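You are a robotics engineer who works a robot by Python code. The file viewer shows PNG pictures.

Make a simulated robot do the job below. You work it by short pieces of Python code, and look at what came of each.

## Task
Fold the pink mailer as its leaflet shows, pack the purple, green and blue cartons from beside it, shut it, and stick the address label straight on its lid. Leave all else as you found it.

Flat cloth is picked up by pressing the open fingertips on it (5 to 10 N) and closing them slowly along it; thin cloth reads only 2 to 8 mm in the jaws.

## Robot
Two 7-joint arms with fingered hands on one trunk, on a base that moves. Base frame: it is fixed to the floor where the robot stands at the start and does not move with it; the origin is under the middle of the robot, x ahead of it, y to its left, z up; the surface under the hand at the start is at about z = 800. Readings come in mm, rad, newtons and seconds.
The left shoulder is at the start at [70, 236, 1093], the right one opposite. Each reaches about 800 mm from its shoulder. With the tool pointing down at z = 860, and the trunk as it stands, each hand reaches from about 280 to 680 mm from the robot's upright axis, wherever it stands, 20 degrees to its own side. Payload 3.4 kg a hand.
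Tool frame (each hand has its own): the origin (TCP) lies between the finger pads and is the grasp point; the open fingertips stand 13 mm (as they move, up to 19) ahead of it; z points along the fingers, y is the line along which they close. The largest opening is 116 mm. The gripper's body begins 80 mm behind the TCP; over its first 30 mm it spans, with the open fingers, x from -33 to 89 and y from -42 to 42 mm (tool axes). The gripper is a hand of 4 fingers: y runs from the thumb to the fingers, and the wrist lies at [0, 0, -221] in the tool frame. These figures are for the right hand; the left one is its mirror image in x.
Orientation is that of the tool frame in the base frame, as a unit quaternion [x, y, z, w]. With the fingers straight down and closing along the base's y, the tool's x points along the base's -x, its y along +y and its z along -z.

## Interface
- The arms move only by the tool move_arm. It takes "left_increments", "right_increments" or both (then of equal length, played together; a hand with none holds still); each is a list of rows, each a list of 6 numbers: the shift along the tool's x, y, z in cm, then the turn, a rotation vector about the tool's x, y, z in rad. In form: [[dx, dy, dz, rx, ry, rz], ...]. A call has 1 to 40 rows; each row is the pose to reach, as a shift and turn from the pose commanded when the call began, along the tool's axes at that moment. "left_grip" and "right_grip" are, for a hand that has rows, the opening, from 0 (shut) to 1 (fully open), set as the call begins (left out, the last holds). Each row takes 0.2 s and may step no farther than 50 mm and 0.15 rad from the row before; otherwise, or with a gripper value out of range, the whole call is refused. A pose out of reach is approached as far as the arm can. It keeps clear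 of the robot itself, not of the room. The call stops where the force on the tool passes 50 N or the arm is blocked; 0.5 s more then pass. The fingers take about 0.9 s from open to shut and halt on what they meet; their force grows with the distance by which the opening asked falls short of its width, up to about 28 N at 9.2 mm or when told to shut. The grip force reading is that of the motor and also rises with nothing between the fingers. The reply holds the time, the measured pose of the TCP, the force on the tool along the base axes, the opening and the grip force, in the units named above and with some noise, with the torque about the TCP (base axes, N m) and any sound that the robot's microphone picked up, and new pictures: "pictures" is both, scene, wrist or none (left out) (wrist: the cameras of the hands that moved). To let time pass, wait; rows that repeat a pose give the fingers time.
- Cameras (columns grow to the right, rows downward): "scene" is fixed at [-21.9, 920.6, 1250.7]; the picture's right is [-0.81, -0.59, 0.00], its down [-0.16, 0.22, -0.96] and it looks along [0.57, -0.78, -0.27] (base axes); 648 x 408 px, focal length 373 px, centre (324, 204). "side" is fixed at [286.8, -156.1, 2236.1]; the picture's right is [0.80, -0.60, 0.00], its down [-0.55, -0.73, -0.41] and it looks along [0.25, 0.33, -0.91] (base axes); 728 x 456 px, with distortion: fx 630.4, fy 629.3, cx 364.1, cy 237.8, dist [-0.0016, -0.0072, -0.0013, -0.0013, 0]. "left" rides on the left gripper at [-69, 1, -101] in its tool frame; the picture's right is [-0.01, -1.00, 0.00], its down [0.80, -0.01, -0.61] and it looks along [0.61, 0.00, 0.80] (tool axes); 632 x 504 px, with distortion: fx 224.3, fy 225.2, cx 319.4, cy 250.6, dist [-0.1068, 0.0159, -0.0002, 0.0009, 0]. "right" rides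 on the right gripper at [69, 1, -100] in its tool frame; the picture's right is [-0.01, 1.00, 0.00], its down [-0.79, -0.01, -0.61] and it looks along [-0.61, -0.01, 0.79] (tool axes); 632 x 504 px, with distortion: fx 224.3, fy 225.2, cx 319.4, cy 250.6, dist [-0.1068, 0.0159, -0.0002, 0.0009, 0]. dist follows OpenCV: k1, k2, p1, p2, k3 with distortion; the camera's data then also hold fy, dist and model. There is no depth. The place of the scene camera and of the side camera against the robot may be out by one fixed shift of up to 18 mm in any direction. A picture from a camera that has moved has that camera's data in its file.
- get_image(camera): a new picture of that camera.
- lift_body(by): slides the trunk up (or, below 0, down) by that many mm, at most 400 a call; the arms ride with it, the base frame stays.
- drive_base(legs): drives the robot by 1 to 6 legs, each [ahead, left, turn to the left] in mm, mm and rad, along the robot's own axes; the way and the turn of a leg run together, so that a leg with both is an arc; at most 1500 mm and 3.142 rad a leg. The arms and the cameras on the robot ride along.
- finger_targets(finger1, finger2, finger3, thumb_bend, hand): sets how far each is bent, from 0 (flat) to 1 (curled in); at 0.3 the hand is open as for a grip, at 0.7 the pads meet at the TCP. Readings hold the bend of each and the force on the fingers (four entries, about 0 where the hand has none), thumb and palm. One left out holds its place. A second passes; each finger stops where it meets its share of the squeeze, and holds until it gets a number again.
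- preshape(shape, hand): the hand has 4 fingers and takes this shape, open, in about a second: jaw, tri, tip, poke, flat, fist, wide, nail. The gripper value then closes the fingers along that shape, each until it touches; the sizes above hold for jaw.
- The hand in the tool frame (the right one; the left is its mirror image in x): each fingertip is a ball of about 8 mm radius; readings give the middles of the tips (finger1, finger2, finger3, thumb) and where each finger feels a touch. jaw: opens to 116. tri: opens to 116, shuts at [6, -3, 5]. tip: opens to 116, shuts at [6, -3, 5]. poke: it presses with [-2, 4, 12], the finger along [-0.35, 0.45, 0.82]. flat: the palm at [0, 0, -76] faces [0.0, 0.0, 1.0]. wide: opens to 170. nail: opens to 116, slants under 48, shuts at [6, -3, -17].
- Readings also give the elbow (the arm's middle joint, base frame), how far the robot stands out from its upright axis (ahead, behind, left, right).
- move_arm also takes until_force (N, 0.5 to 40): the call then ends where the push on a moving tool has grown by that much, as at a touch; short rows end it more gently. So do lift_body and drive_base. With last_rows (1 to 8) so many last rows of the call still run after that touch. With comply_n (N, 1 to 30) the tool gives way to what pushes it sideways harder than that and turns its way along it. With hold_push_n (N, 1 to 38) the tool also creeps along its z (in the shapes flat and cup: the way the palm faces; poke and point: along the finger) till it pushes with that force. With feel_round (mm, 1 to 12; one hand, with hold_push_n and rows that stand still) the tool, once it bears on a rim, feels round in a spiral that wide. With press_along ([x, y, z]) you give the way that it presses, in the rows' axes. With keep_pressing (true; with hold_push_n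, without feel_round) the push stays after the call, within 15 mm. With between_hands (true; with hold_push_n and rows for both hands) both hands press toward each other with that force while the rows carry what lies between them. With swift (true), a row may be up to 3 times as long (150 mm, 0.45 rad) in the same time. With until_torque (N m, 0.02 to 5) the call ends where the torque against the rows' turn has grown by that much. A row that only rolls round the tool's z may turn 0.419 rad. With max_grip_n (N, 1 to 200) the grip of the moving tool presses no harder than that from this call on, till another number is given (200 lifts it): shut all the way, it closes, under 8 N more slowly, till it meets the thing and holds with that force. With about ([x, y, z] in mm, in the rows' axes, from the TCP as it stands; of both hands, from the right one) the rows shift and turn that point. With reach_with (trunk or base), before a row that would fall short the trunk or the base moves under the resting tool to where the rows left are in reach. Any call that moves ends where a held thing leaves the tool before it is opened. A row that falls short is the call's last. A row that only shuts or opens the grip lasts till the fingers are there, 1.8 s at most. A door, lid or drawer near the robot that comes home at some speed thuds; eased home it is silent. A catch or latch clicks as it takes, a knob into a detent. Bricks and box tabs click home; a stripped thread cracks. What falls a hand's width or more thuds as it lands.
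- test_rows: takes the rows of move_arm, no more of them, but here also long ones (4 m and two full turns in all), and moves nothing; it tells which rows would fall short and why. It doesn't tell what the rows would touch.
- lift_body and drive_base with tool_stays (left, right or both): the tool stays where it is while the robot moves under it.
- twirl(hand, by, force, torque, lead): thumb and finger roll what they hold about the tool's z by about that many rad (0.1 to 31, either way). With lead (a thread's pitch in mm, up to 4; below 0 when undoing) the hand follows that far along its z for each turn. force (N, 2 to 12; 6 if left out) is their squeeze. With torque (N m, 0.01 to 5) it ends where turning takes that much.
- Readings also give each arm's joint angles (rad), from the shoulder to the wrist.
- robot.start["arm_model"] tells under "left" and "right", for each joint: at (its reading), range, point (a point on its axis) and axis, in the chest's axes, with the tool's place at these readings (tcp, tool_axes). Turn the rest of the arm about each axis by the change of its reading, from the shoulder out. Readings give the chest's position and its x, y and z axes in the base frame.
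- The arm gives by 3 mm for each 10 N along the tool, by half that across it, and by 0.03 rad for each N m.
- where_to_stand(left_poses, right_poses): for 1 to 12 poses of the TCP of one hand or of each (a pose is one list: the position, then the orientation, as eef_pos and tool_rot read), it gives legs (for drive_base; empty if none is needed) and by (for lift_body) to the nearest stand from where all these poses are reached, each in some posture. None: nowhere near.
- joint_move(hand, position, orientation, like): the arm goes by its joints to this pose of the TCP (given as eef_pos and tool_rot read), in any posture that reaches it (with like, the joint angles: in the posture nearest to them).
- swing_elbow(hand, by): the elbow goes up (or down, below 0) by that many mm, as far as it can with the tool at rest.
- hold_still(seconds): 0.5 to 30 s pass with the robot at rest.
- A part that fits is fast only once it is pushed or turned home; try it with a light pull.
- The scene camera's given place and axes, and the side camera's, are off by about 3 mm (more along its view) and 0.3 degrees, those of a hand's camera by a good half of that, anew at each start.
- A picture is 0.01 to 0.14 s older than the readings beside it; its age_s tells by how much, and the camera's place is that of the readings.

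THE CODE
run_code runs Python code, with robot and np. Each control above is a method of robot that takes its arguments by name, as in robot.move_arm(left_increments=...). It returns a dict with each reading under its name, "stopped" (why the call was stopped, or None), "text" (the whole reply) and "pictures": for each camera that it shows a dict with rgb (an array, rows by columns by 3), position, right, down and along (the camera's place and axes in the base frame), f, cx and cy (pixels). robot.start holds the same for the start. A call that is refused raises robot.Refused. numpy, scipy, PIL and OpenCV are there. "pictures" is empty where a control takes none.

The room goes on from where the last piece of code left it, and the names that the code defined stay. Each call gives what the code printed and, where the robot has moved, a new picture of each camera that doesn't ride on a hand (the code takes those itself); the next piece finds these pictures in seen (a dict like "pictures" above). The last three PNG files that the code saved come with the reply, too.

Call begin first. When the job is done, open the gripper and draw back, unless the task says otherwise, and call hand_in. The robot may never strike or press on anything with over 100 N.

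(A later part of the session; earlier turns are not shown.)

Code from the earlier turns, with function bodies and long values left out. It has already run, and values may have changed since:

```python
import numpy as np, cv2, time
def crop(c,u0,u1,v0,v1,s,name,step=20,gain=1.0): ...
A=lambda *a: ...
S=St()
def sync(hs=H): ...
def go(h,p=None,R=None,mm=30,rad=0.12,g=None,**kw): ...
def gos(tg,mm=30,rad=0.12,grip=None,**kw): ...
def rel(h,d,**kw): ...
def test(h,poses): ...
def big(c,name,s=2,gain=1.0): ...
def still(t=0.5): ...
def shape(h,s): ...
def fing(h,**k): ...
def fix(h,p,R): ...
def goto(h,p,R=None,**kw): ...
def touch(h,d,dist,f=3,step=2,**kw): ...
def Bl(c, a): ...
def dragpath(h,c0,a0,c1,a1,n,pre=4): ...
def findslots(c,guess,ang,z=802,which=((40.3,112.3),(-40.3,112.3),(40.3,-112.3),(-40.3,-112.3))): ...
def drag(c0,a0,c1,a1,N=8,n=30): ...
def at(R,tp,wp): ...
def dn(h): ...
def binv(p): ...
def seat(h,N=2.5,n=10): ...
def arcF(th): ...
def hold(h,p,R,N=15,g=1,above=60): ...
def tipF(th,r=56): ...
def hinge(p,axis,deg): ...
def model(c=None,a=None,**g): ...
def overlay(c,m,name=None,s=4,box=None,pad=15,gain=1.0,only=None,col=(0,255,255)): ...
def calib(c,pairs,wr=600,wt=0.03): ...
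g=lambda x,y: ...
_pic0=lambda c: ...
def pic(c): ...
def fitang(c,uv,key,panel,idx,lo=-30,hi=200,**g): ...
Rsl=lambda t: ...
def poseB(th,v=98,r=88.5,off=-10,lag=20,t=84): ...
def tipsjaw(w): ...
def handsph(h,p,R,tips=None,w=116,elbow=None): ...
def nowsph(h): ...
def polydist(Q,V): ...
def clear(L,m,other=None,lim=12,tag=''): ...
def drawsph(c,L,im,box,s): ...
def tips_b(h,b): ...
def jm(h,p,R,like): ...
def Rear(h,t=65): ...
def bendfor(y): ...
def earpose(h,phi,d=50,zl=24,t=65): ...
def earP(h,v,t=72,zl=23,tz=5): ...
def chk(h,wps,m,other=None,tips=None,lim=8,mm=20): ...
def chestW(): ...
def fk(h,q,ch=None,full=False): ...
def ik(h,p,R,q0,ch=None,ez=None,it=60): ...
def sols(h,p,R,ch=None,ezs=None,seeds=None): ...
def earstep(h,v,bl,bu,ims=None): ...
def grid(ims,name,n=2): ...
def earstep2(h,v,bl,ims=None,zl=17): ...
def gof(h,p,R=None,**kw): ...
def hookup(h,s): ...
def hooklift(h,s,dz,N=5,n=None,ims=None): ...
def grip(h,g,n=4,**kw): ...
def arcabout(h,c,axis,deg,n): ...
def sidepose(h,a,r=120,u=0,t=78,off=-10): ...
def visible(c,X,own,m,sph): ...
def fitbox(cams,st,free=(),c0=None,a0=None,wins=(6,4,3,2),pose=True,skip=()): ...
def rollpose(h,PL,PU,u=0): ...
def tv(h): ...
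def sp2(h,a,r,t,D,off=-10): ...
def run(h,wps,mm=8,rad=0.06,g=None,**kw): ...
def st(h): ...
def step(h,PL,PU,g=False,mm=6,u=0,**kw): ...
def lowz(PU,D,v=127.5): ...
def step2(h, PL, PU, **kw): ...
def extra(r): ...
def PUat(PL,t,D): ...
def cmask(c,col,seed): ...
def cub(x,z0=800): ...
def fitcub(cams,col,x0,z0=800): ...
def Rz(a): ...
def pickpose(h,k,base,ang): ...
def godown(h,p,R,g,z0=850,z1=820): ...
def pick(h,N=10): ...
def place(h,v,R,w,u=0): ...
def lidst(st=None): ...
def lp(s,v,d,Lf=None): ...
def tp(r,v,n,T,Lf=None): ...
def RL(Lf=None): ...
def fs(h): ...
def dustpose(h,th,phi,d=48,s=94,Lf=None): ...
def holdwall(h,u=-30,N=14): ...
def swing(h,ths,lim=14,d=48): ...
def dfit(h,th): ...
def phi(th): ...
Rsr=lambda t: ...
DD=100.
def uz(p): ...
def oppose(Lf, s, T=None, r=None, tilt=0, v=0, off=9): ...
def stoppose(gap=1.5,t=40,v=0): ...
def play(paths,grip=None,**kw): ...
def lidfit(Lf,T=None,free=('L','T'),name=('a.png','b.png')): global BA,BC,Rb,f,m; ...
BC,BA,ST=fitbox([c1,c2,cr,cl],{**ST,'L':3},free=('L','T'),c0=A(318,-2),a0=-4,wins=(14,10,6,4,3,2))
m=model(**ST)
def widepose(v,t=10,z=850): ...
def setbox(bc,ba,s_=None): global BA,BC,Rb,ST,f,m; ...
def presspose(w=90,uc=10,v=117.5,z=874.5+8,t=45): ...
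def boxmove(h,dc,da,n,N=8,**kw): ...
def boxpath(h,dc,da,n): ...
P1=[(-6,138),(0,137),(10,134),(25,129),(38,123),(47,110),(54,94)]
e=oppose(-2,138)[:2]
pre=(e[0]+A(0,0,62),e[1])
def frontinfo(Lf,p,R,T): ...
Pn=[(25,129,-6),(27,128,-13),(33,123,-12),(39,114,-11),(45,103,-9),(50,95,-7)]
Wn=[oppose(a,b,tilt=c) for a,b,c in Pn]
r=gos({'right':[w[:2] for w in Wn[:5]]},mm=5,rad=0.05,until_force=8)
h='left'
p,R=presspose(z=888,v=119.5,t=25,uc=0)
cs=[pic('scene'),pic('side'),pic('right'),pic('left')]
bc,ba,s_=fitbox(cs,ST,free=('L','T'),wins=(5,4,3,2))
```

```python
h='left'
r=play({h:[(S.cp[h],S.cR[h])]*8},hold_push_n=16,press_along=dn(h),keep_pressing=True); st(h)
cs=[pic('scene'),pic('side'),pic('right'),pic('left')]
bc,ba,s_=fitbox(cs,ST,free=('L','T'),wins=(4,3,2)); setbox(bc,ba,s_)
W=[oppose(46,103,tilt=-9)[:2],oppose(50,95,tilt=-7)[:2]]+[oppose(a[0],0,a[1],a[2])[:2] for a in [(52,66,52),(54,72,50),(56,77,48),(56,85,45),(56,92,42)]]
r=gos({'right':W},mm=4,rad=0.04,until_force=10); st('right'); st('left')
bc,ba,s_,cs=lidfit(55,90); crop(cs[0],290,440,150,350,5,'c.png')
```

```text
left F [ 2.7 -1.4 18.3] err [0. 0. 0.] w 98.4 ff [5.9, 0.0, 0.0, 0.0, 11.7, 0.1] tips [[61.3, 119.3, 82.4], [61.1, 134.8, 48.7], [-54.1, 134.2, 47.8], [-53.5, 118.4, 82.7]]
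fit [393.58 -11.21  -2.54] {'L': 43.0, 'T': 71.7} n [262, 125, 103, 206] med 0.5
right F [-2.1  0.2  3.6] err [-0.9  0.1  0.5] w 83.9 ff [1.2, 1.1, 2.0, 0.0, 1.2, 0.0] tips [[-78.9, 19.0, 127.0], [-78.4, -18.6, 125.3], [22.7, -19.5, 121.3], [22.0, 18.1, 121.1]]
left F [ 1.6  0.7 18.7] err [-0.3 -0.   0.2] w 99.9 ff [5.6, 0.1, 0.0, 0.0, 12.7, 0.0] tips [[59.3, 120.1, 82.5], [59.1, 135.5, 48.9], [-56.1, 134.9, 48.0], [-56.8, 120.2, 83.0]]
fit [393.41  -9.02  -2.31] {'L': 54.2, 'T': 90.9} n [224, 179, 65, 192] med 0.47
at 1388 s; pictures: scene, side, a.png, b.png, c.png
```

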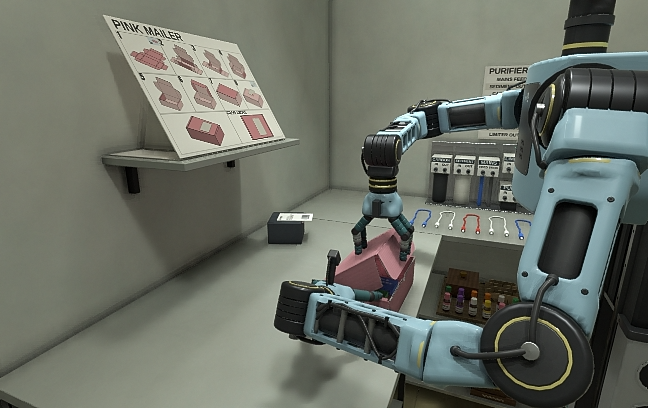

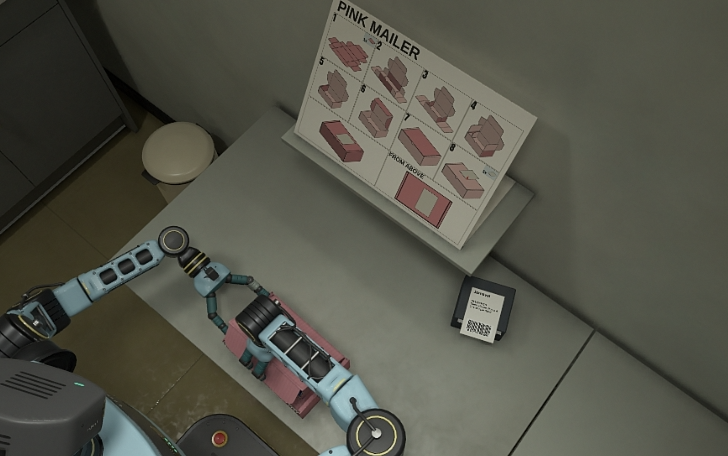

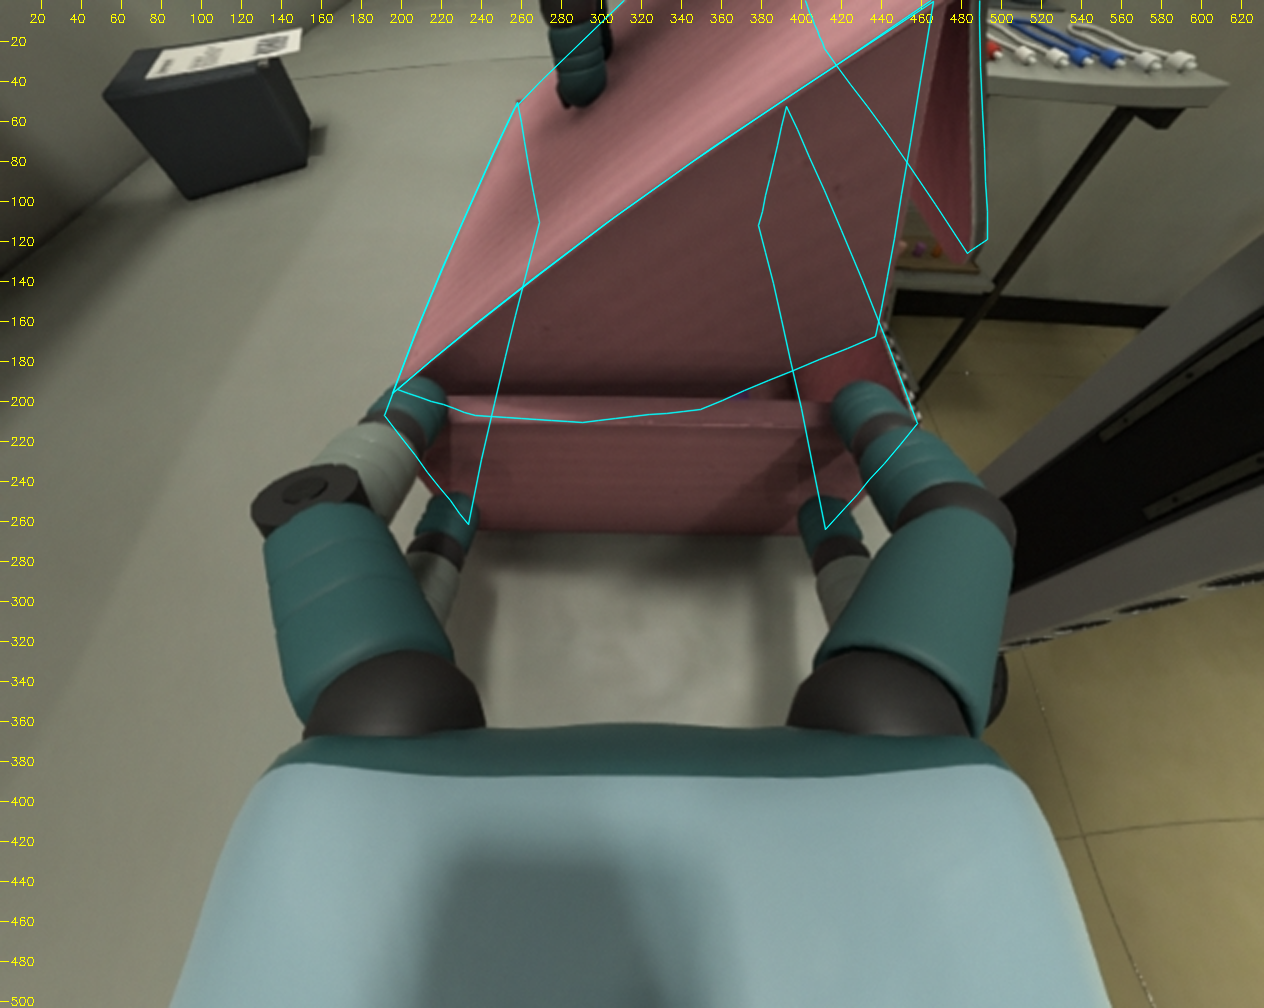

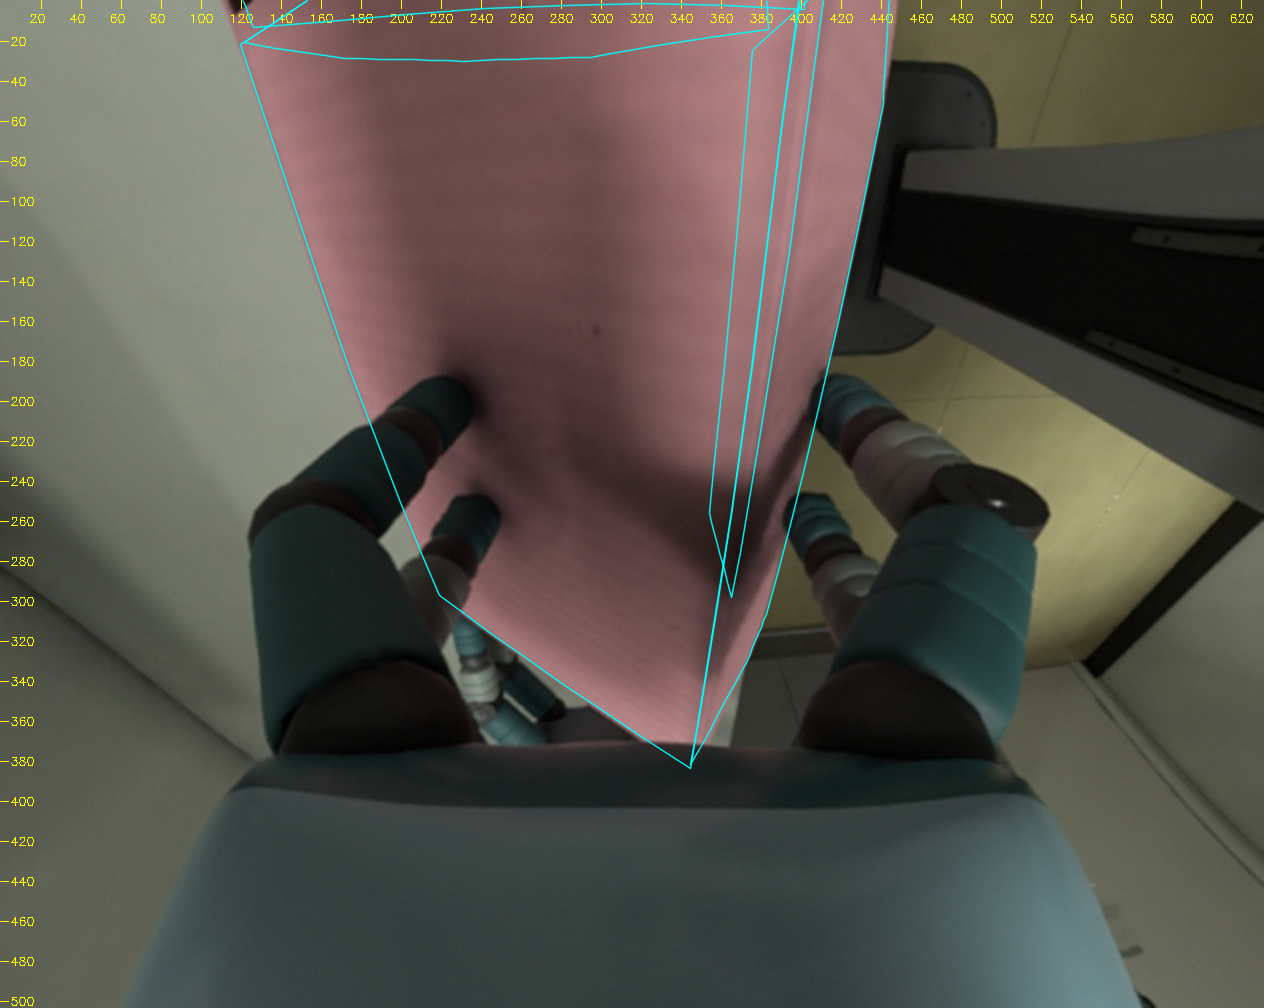

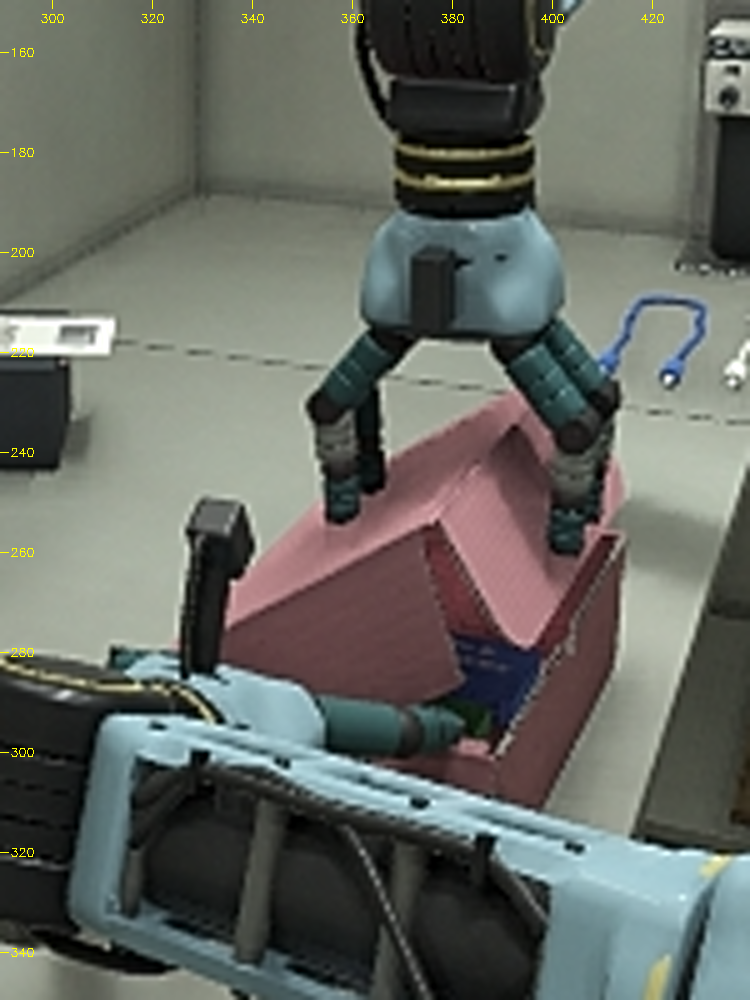

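```python
setbox(bc,ba,s_)
W=[oppose(a[0],0,a[1],a[2])[:2] for a in [(56,100,39),(56,108,36),(60,109,36)]]
r=gos({'right':W},mm=3,rad=0.04,until_force=12); st('right'); st('left')
bc,ba,s_,cs=lidfit(58,107); crop(cs[0],290,440,200,350,6,'c.png')
def tipinfo(s_):
    Lf=s_['L']+s_['B']-90; print('tuck tip',binv(tp(67,0,0,s_['T'],Lf)).round(1),'front top u',round(-76.3-72.7*np.cos(np.radians(s_['F'])),1))
tipinfo(s_)
```

```text
right F [-3.  -1.4  5.1] err [-0.3  0.8  2.2] w 85.3 ff [1.4, 1.7, 1.4, 0.1, 2.2, 0.0] tips [[-68.1, 17.6, 115.2], [-68.4, -19.8, 115.9], [32.0, -20.0, 111.6], [31.1, 17.6, 111.7]]
left F [ 2.6  0.2 15.6] err [ 0.1  1.2 -0.5] w 101.9 ff [2.3, 0.0, 0.0, 0.0, 12.4, 0.0] tips [[62.2, 120.0, 81.9], [60.3, 134.3, 48.0], [-55.0, 134.3, 47.6], [-56.2, 117.7, 82.6]]
fit [392.98 -10.71  -2.28] {'L': 56.6, 'T': 96.9} n [203, 259, 46, 200] med 0.39
tuck tip [-77.2  -0.  898.1] front top u -76.9
at 1390 s; pictures: scene, side, a.png, b.png, c.png
```

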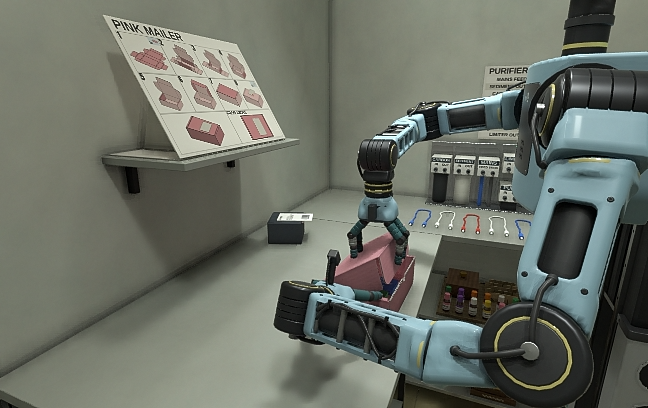

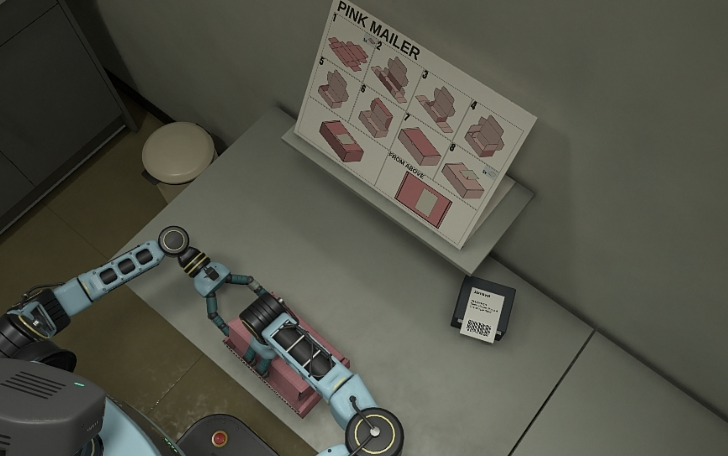

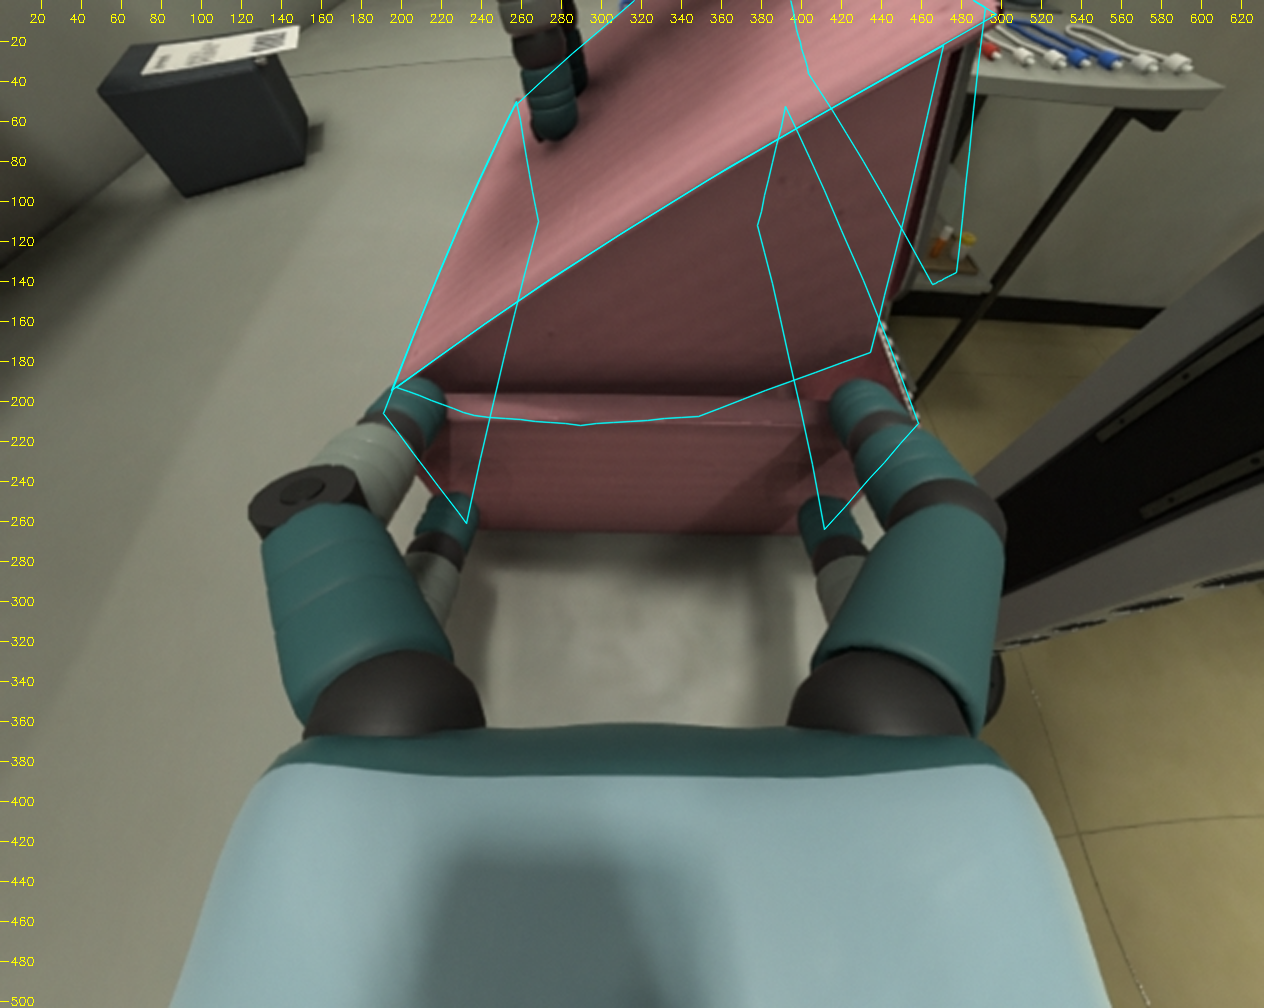

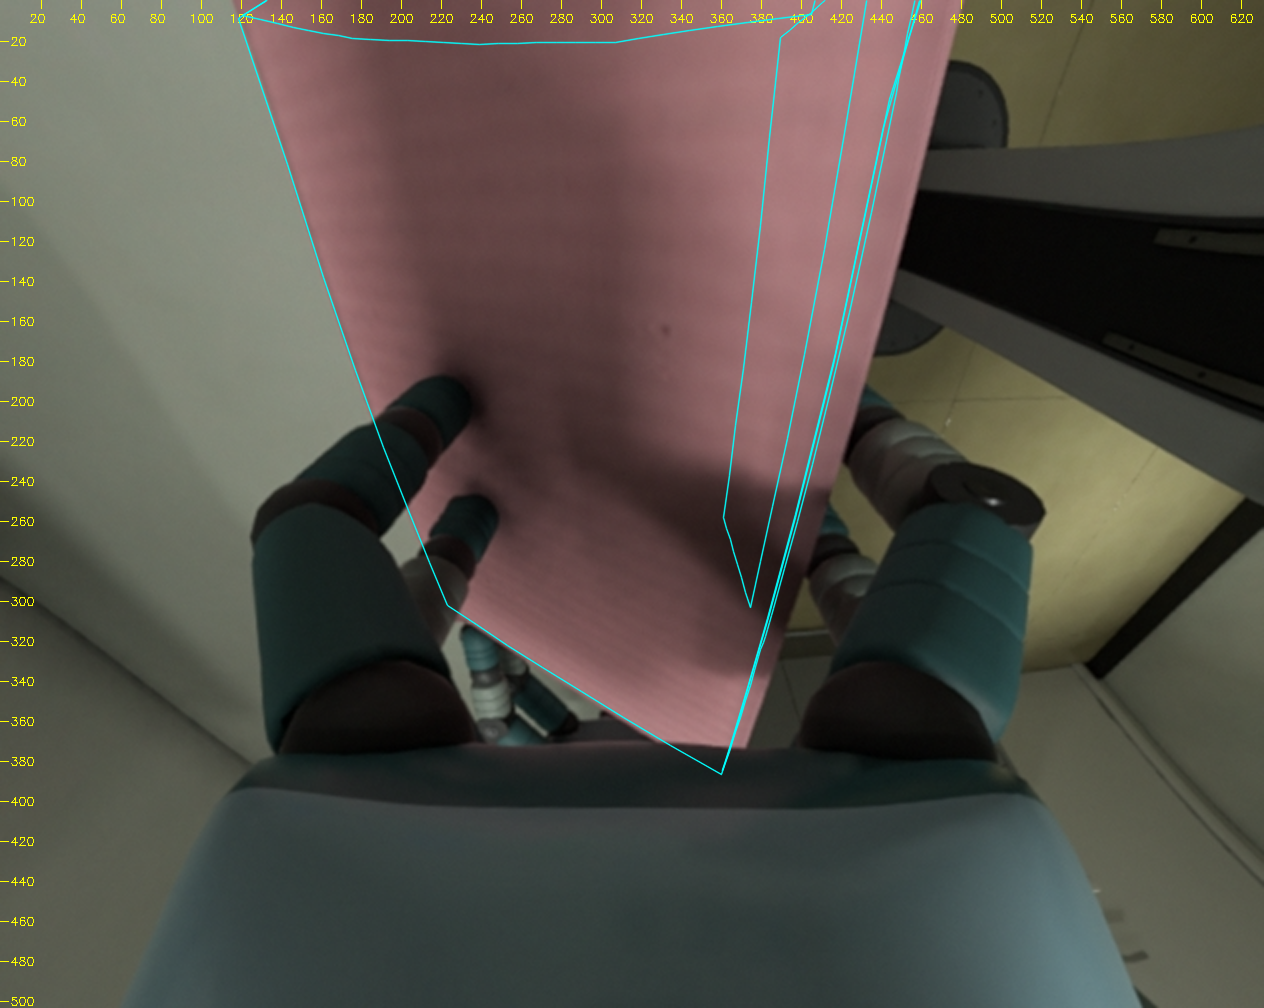

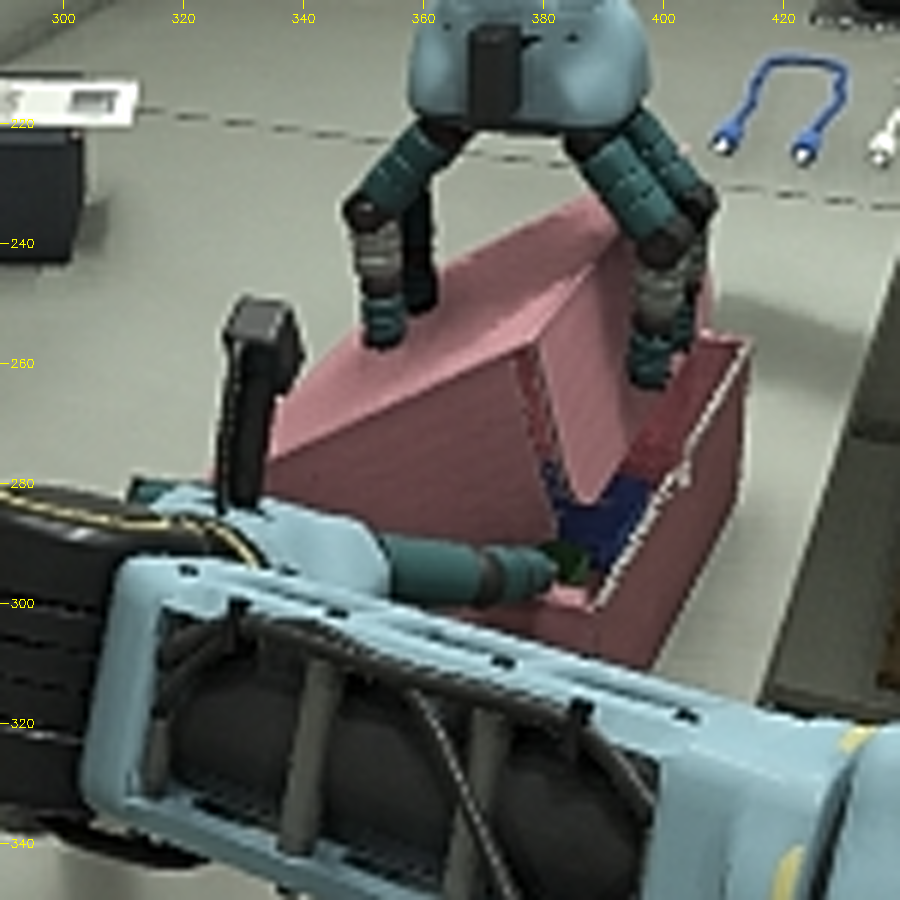

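```python
W=[oppose(a[0],0,a[1],a[2])[:2] for a in [(63,109,36),(66,109,36),(69,108,35)]]
r=gos({'right':W},mm=2.5,rad=0.03,until_force=6); st('right'); st('left')
cl=pic('left'); big(cl,'a.png'); crop(pic('side'),200,380,270,440,6,'b.png'); crop(pic('scene'),290,440,200,350,6,'c.png')
```

```text
right F [-0.9 -1.8  2.4] err [0.8 0.  2. ] w 83.7 ff [1.3, 1.1, 1.9, 0.0, 1.8, 0.1] tips [[-72.0, 18.4, 92.8], [-72.4, -19.0, 93.3], [27.3, -19.1, 106.1], [26.6, 18.9, 105.9]]
left F [ 0.6  0.3 15.9] err [ 0.3  1.3 -0.5] w 100.9 ff [4.4, 0.0, 0.0, 0.1, 12.3, 0.1] tips [[60.8, 118.9, 82.0], [60.4, 134.6, 48.0], [-54.8, 134.2, 47.5], [-56.0, 117.5, 82.6]]
at 1393 s; pictures: scene, side, a.png, b.png, c.png
```

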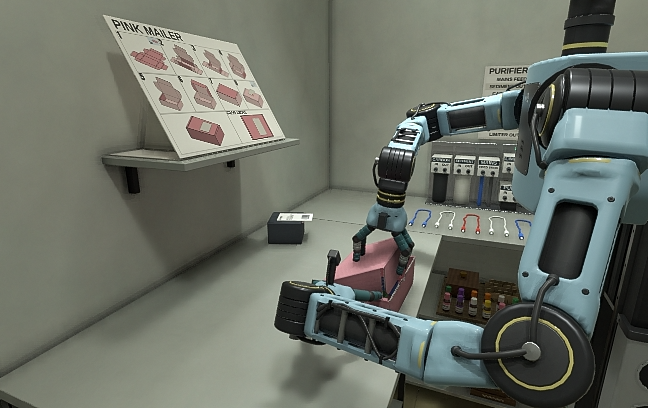

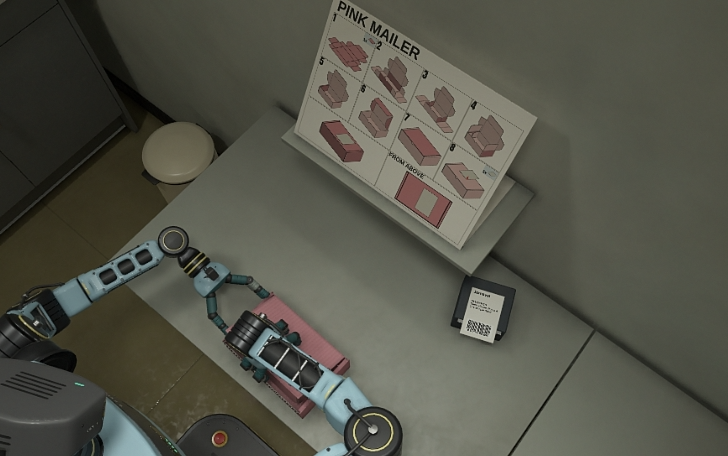

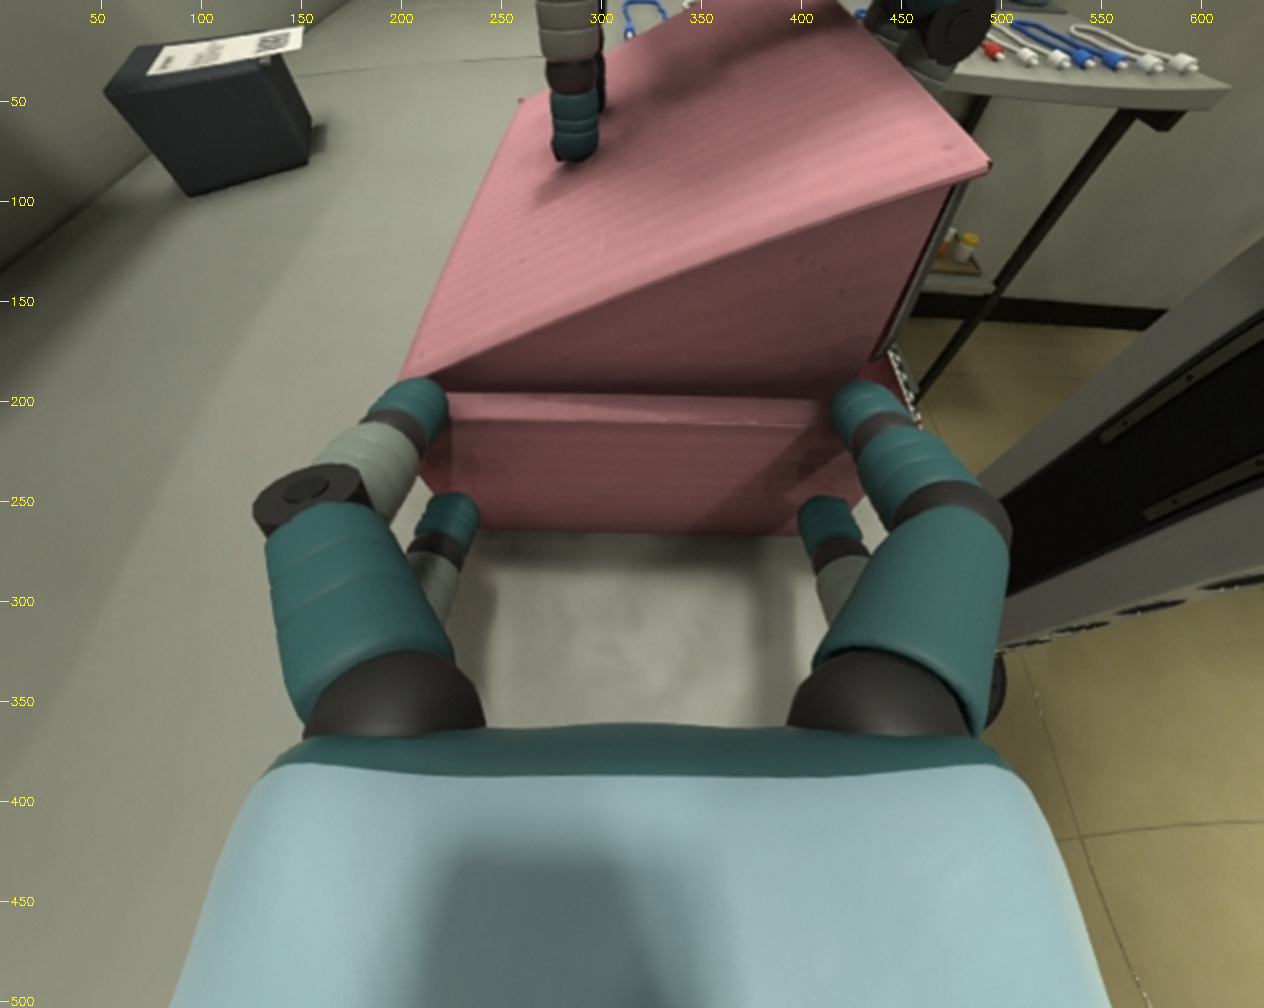

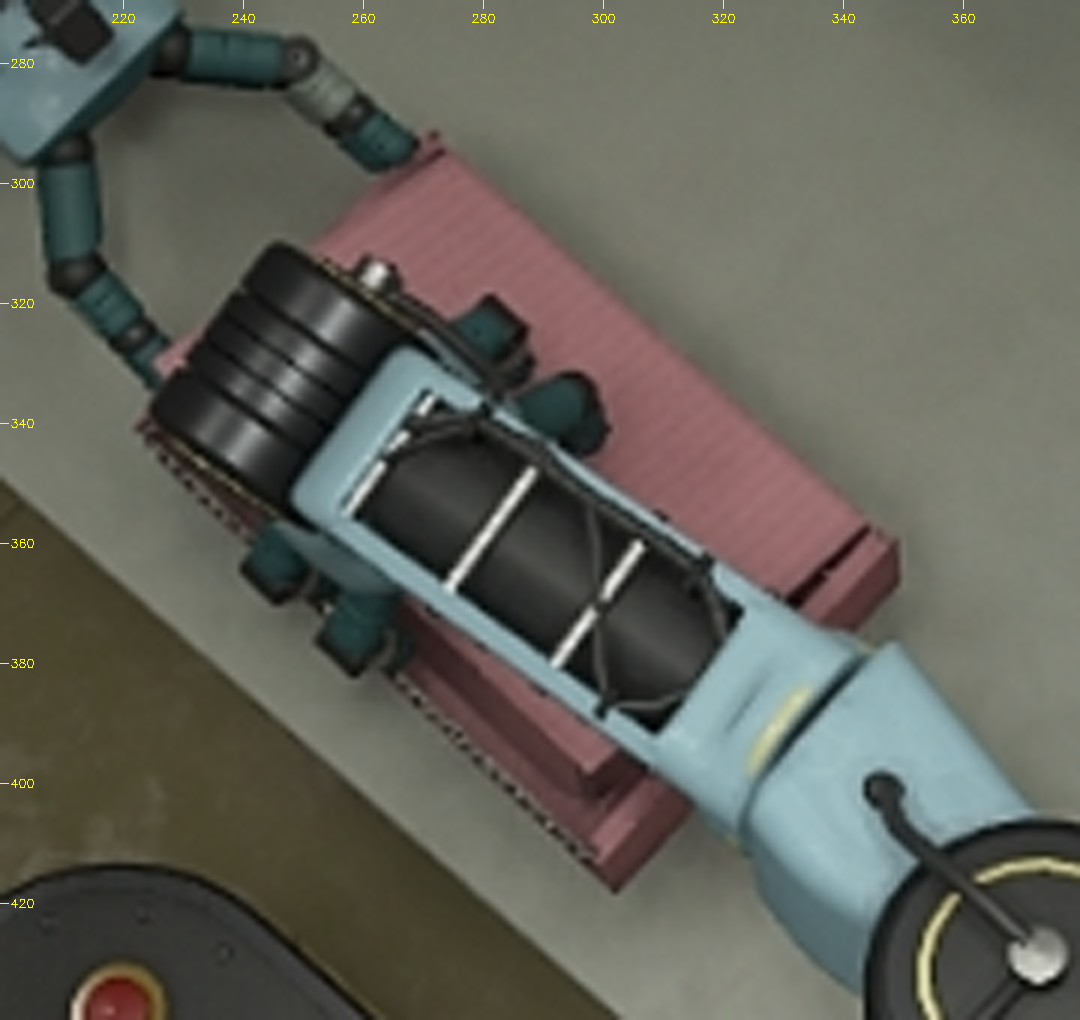

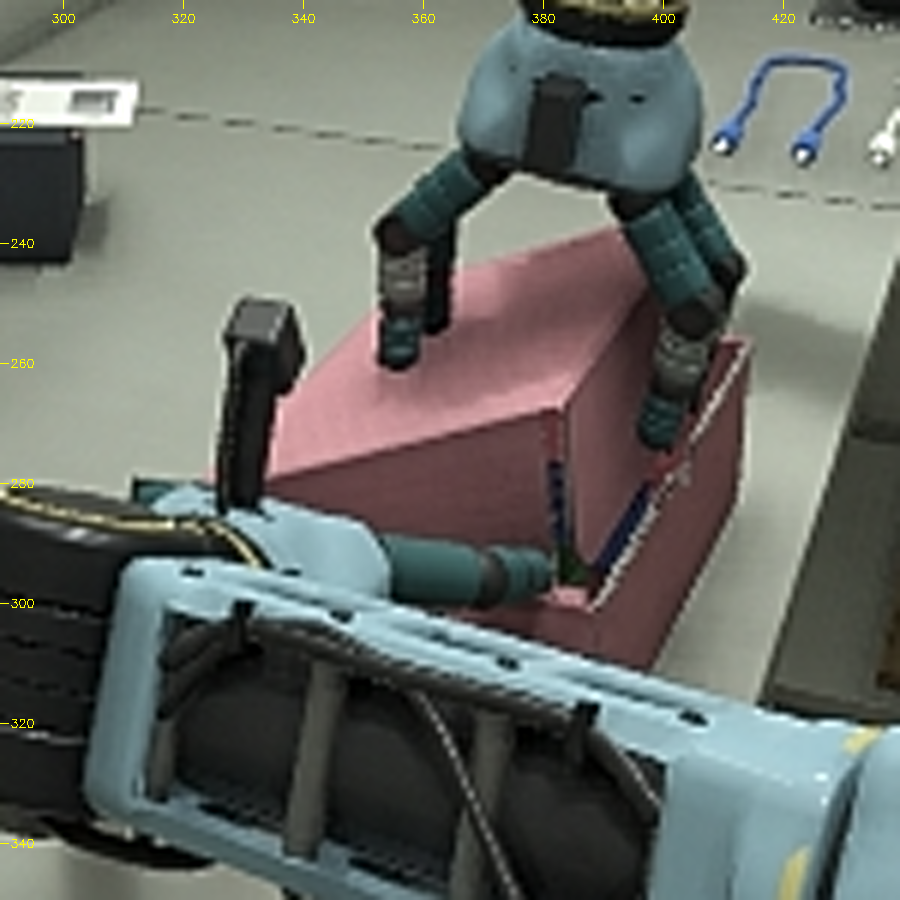

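```python
W=[oppose(72,0,107,32)[:2]]+[oppose(a,b,tilt=c)[:2] for a,b,c in [(73,66,6),(74,76,3),(76,90,0),(79,105,0),(83,115,0)]]
for w in W: print(binv(w[0]+w[1]@A(0,50,5)).round(1))
test('right',W)
r=gos({'right':W},mm=3,rad=0.03,until_force=10); st('right'); st('left')
cl=pic('left'); big(cl,'a.png'); big(pic('right'),'b.png'); crop(pic('scene'),290,440,200,350,6,'c.png')
```

```text
[-74.5   0.  888.2]
[-82.5   0.  891.3]
[-93.    0.  898.2]
[-107.8    0.   904.3]
[-124.     0.   902.7]
[-135.7    0.   896.7]
every row is in reach
right fingertips at the last pose, as now bent (base frame): [[222.0, 177.0, 896.0], [215.0, 215.0, 896.0], [314.0, 234.0, 898.0], [320.0, 197.0, 898.0]]
right F [ 2.3 -0.8  2.9] err [ 1.2  0.2 -0.1] w 83.3 ff [0.0, 0.0, 1.5, 0.0, 0.4, 0.0] tips [[-133.3, 18.8, 95.5], [-134.4, -19.5, 94.9], [-35.4, -18.3, 97.1], [-34.2, 17.4, 97.0]]
left F [-1.5  0.2 17.3] err [-2.   0.8 -1.1] w 100.4 ff [0.1, 0.1, 0.0, 0.0, 16.6, 0.0] tips [[58.7, 118.0, 80.4], [57.8, 133.7, 46.4], [-57.4, 134.2, 47.9], [-56.0, 118.2, 80.6]]
at 1398 s; pictures: scene, side, a.png, b.png, c.png
```

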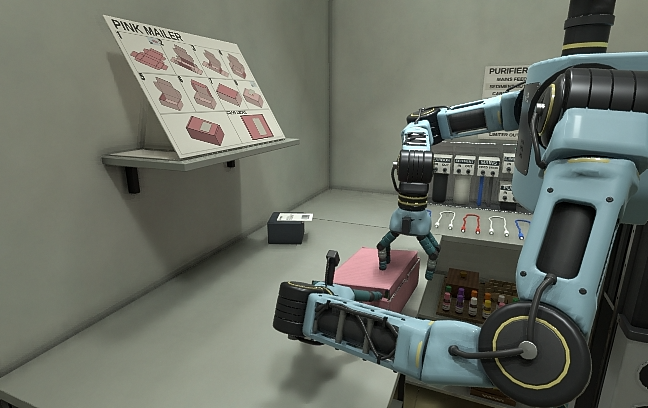

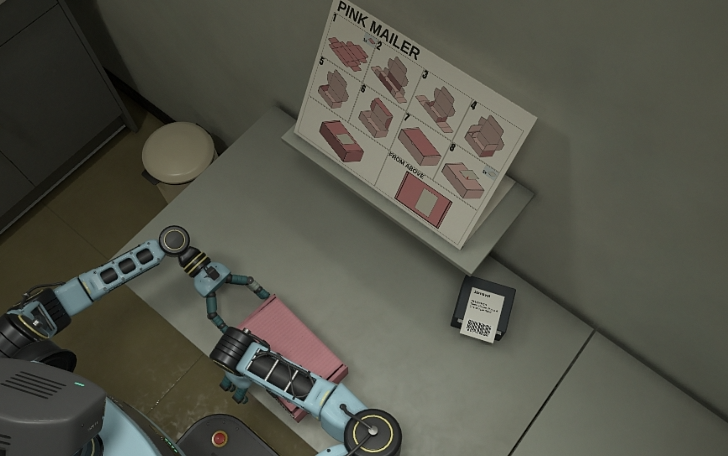

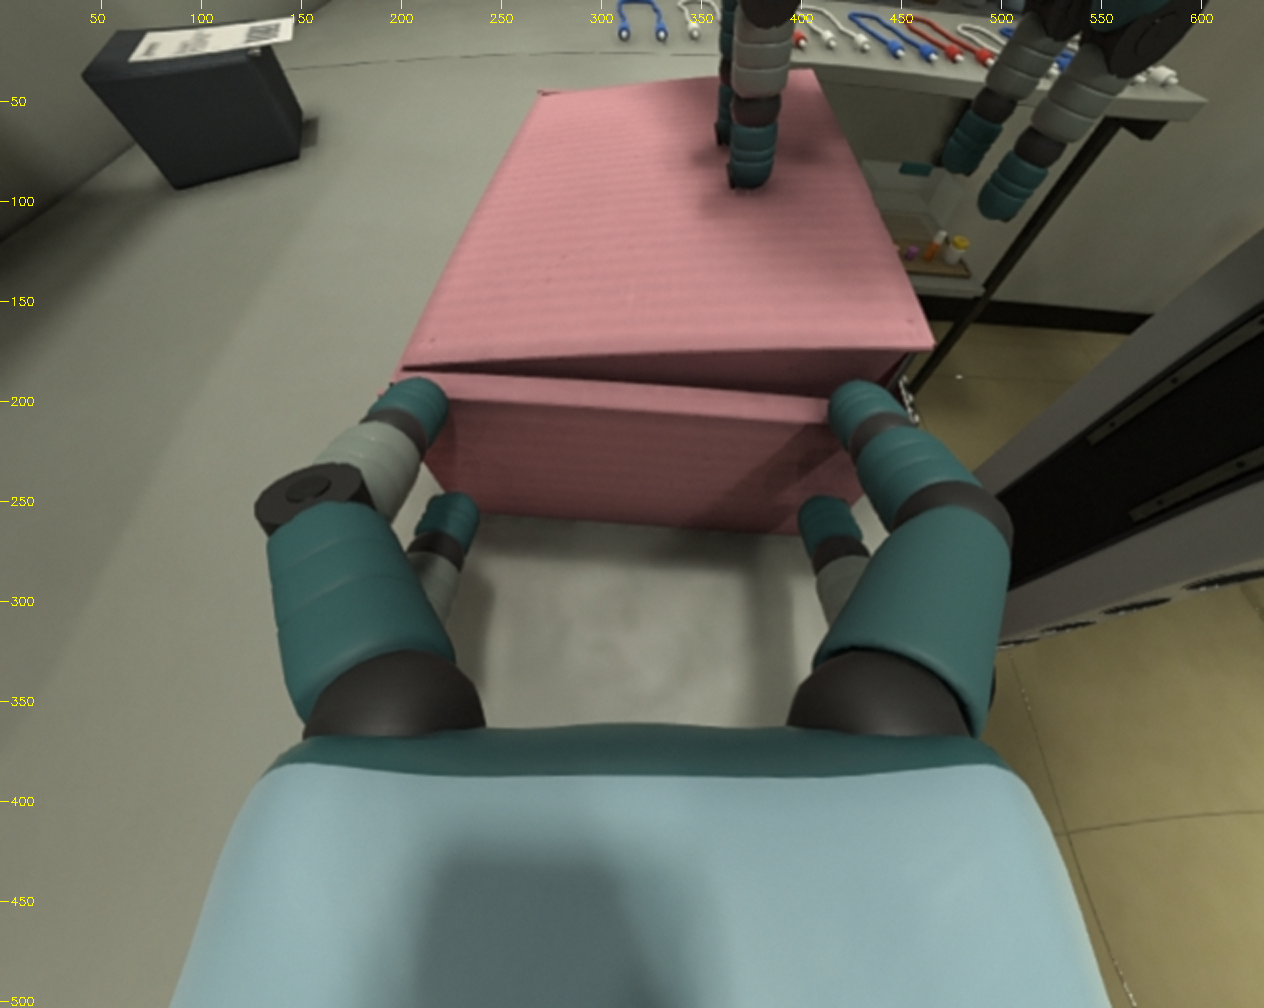

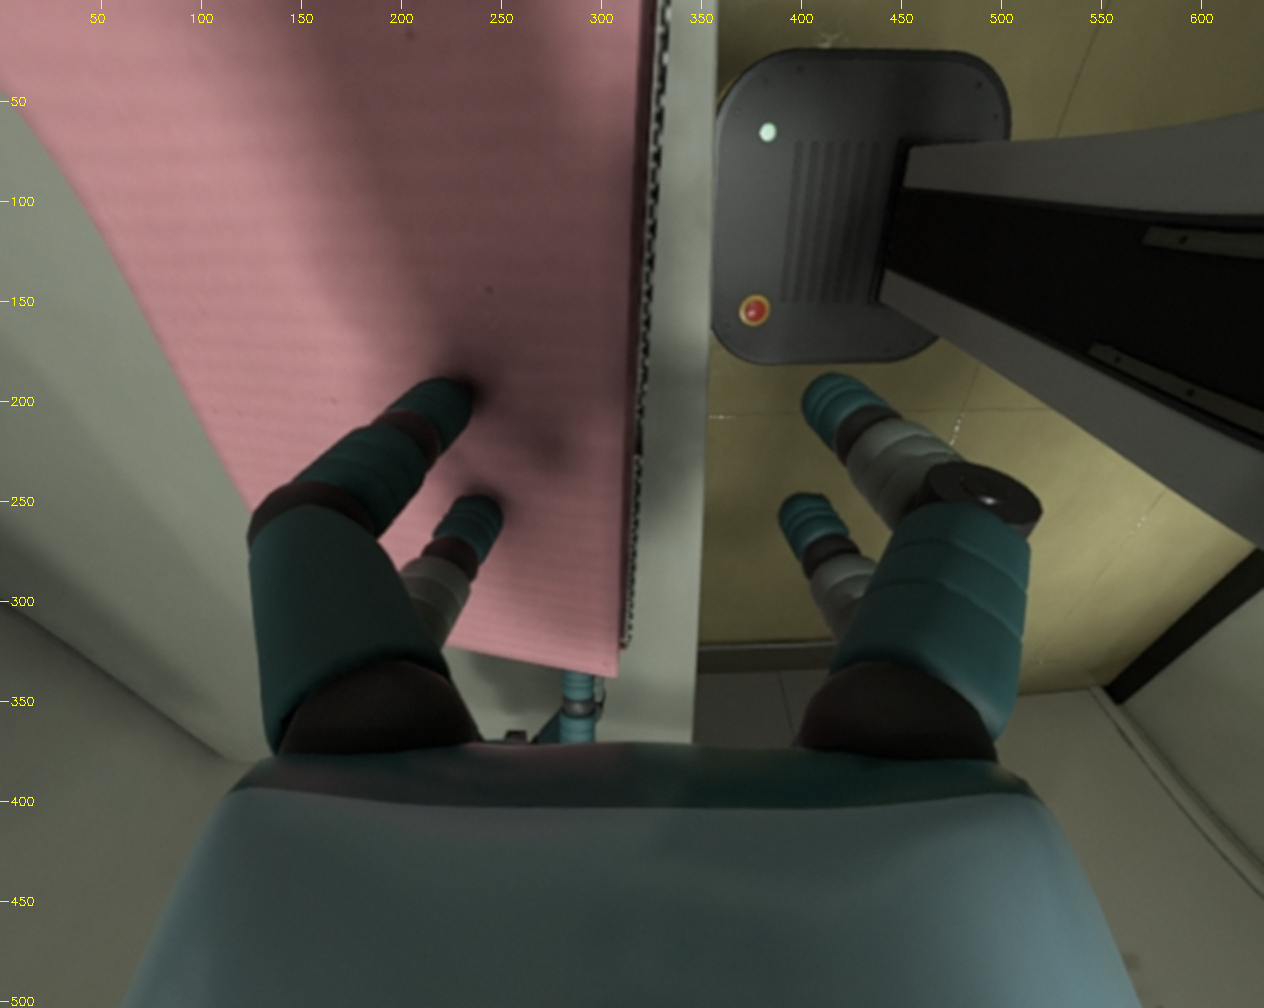

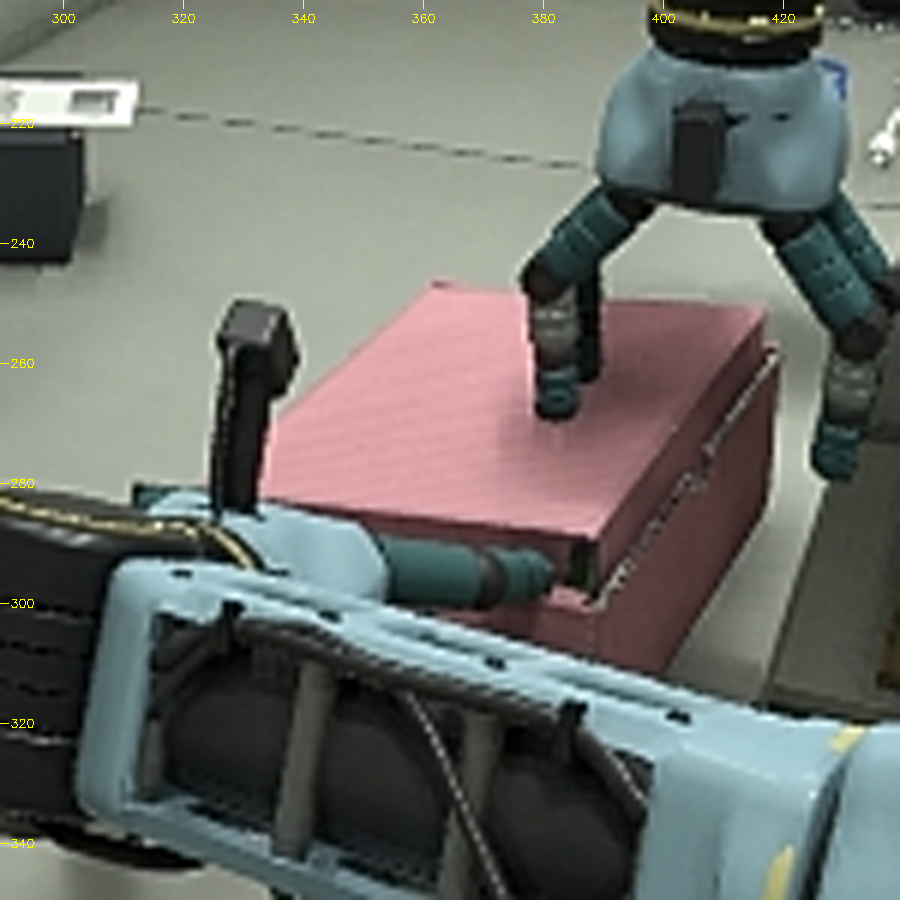

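```python
cs=[pic('scene'),pic('side'),pic('right'),pic('left')]
bc,ba,s_=fitbox(cs,{**ST,'L':83.5,'T':92},free=('L',),c0=BC+A(-5,0),a0=-5,wins=(8,5,4,3,2)); setbox(bc,ba,s_); st('right'); st('left')
h='right'
r=touch(h,A(0,0,-1),20,f=6,step=1.5); st(h); print(r['text'][-400:])
cl=pic('left'); big(cl,'a.png'); big(pic('right'),'b.png'); crop(pic('scene'),290,440,200,350,6,'c.png')
```

```text
fit [384.12 -13.16  -5.55] {'L': 82.4} n [210, 211, 161, 266] med 0.55
right F [ 2.3 -0.6  2.9] err [ 1.2  0.3 -0.1] w 83.3 ff [0.0, 0.0, 1.5, 0.0, 0.4, 0.0] tips [[-123.2, 21.3, 95.5], [-126.4, -16.8, 94.9], [-27.5, -21.3, 97.1], [-24.3, 14.3, 97.0]]
left F [-1.5  0.1 17.3] err [-2.   0.7 -1.1] w 100.4 ff [0.1, 0.1, 0.0, 0.0, 16.6, 0.0] tips [[60.8, 126.2, 80.4], [59.0, 141.8, 46.4], [-56.0, 135.7, 47.9], [-53.8, 119.9, 80.6]]
  STOPPED: stopped in row 14 (right hand): the force on the tool changed by as much as was asked; the commanded pose now lies on the row's line, as far along as the tool got
right F [-0.7  0.4  0.5] err [0. 0. 0.] w 83.5 ff [0.0, 0.0, 0.1, 0.0, 0.3, 0.1] tips [[-122.9, 20.0, 79.3], [-126.2, -18.1, 78.6], [-25.6, -23.9, 81.4], [-24.0, 12.9, 80.5]]
n, up): [-744.0, 196.0]
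robot x, y, heading: [-32.3, 137.6, 0.233]
stands out: [472.0, 263.0, 456.0, 359.0]
chest position: [-32.3, 139.0, 1237.2]
chest axes: [[0.9726, 0.2323, -0.0006], [-0.2323, 0.9726, -0.0005], [0.0005, 0.0007, 1.0]]
stopped in row 14 (right hand): the force on the tool changed by as much as was asked; the commanded pose now lies on the row's line, as far along as the tool got
at 1402 s; pictures: scene, side, a.png, b.png, c.png
```

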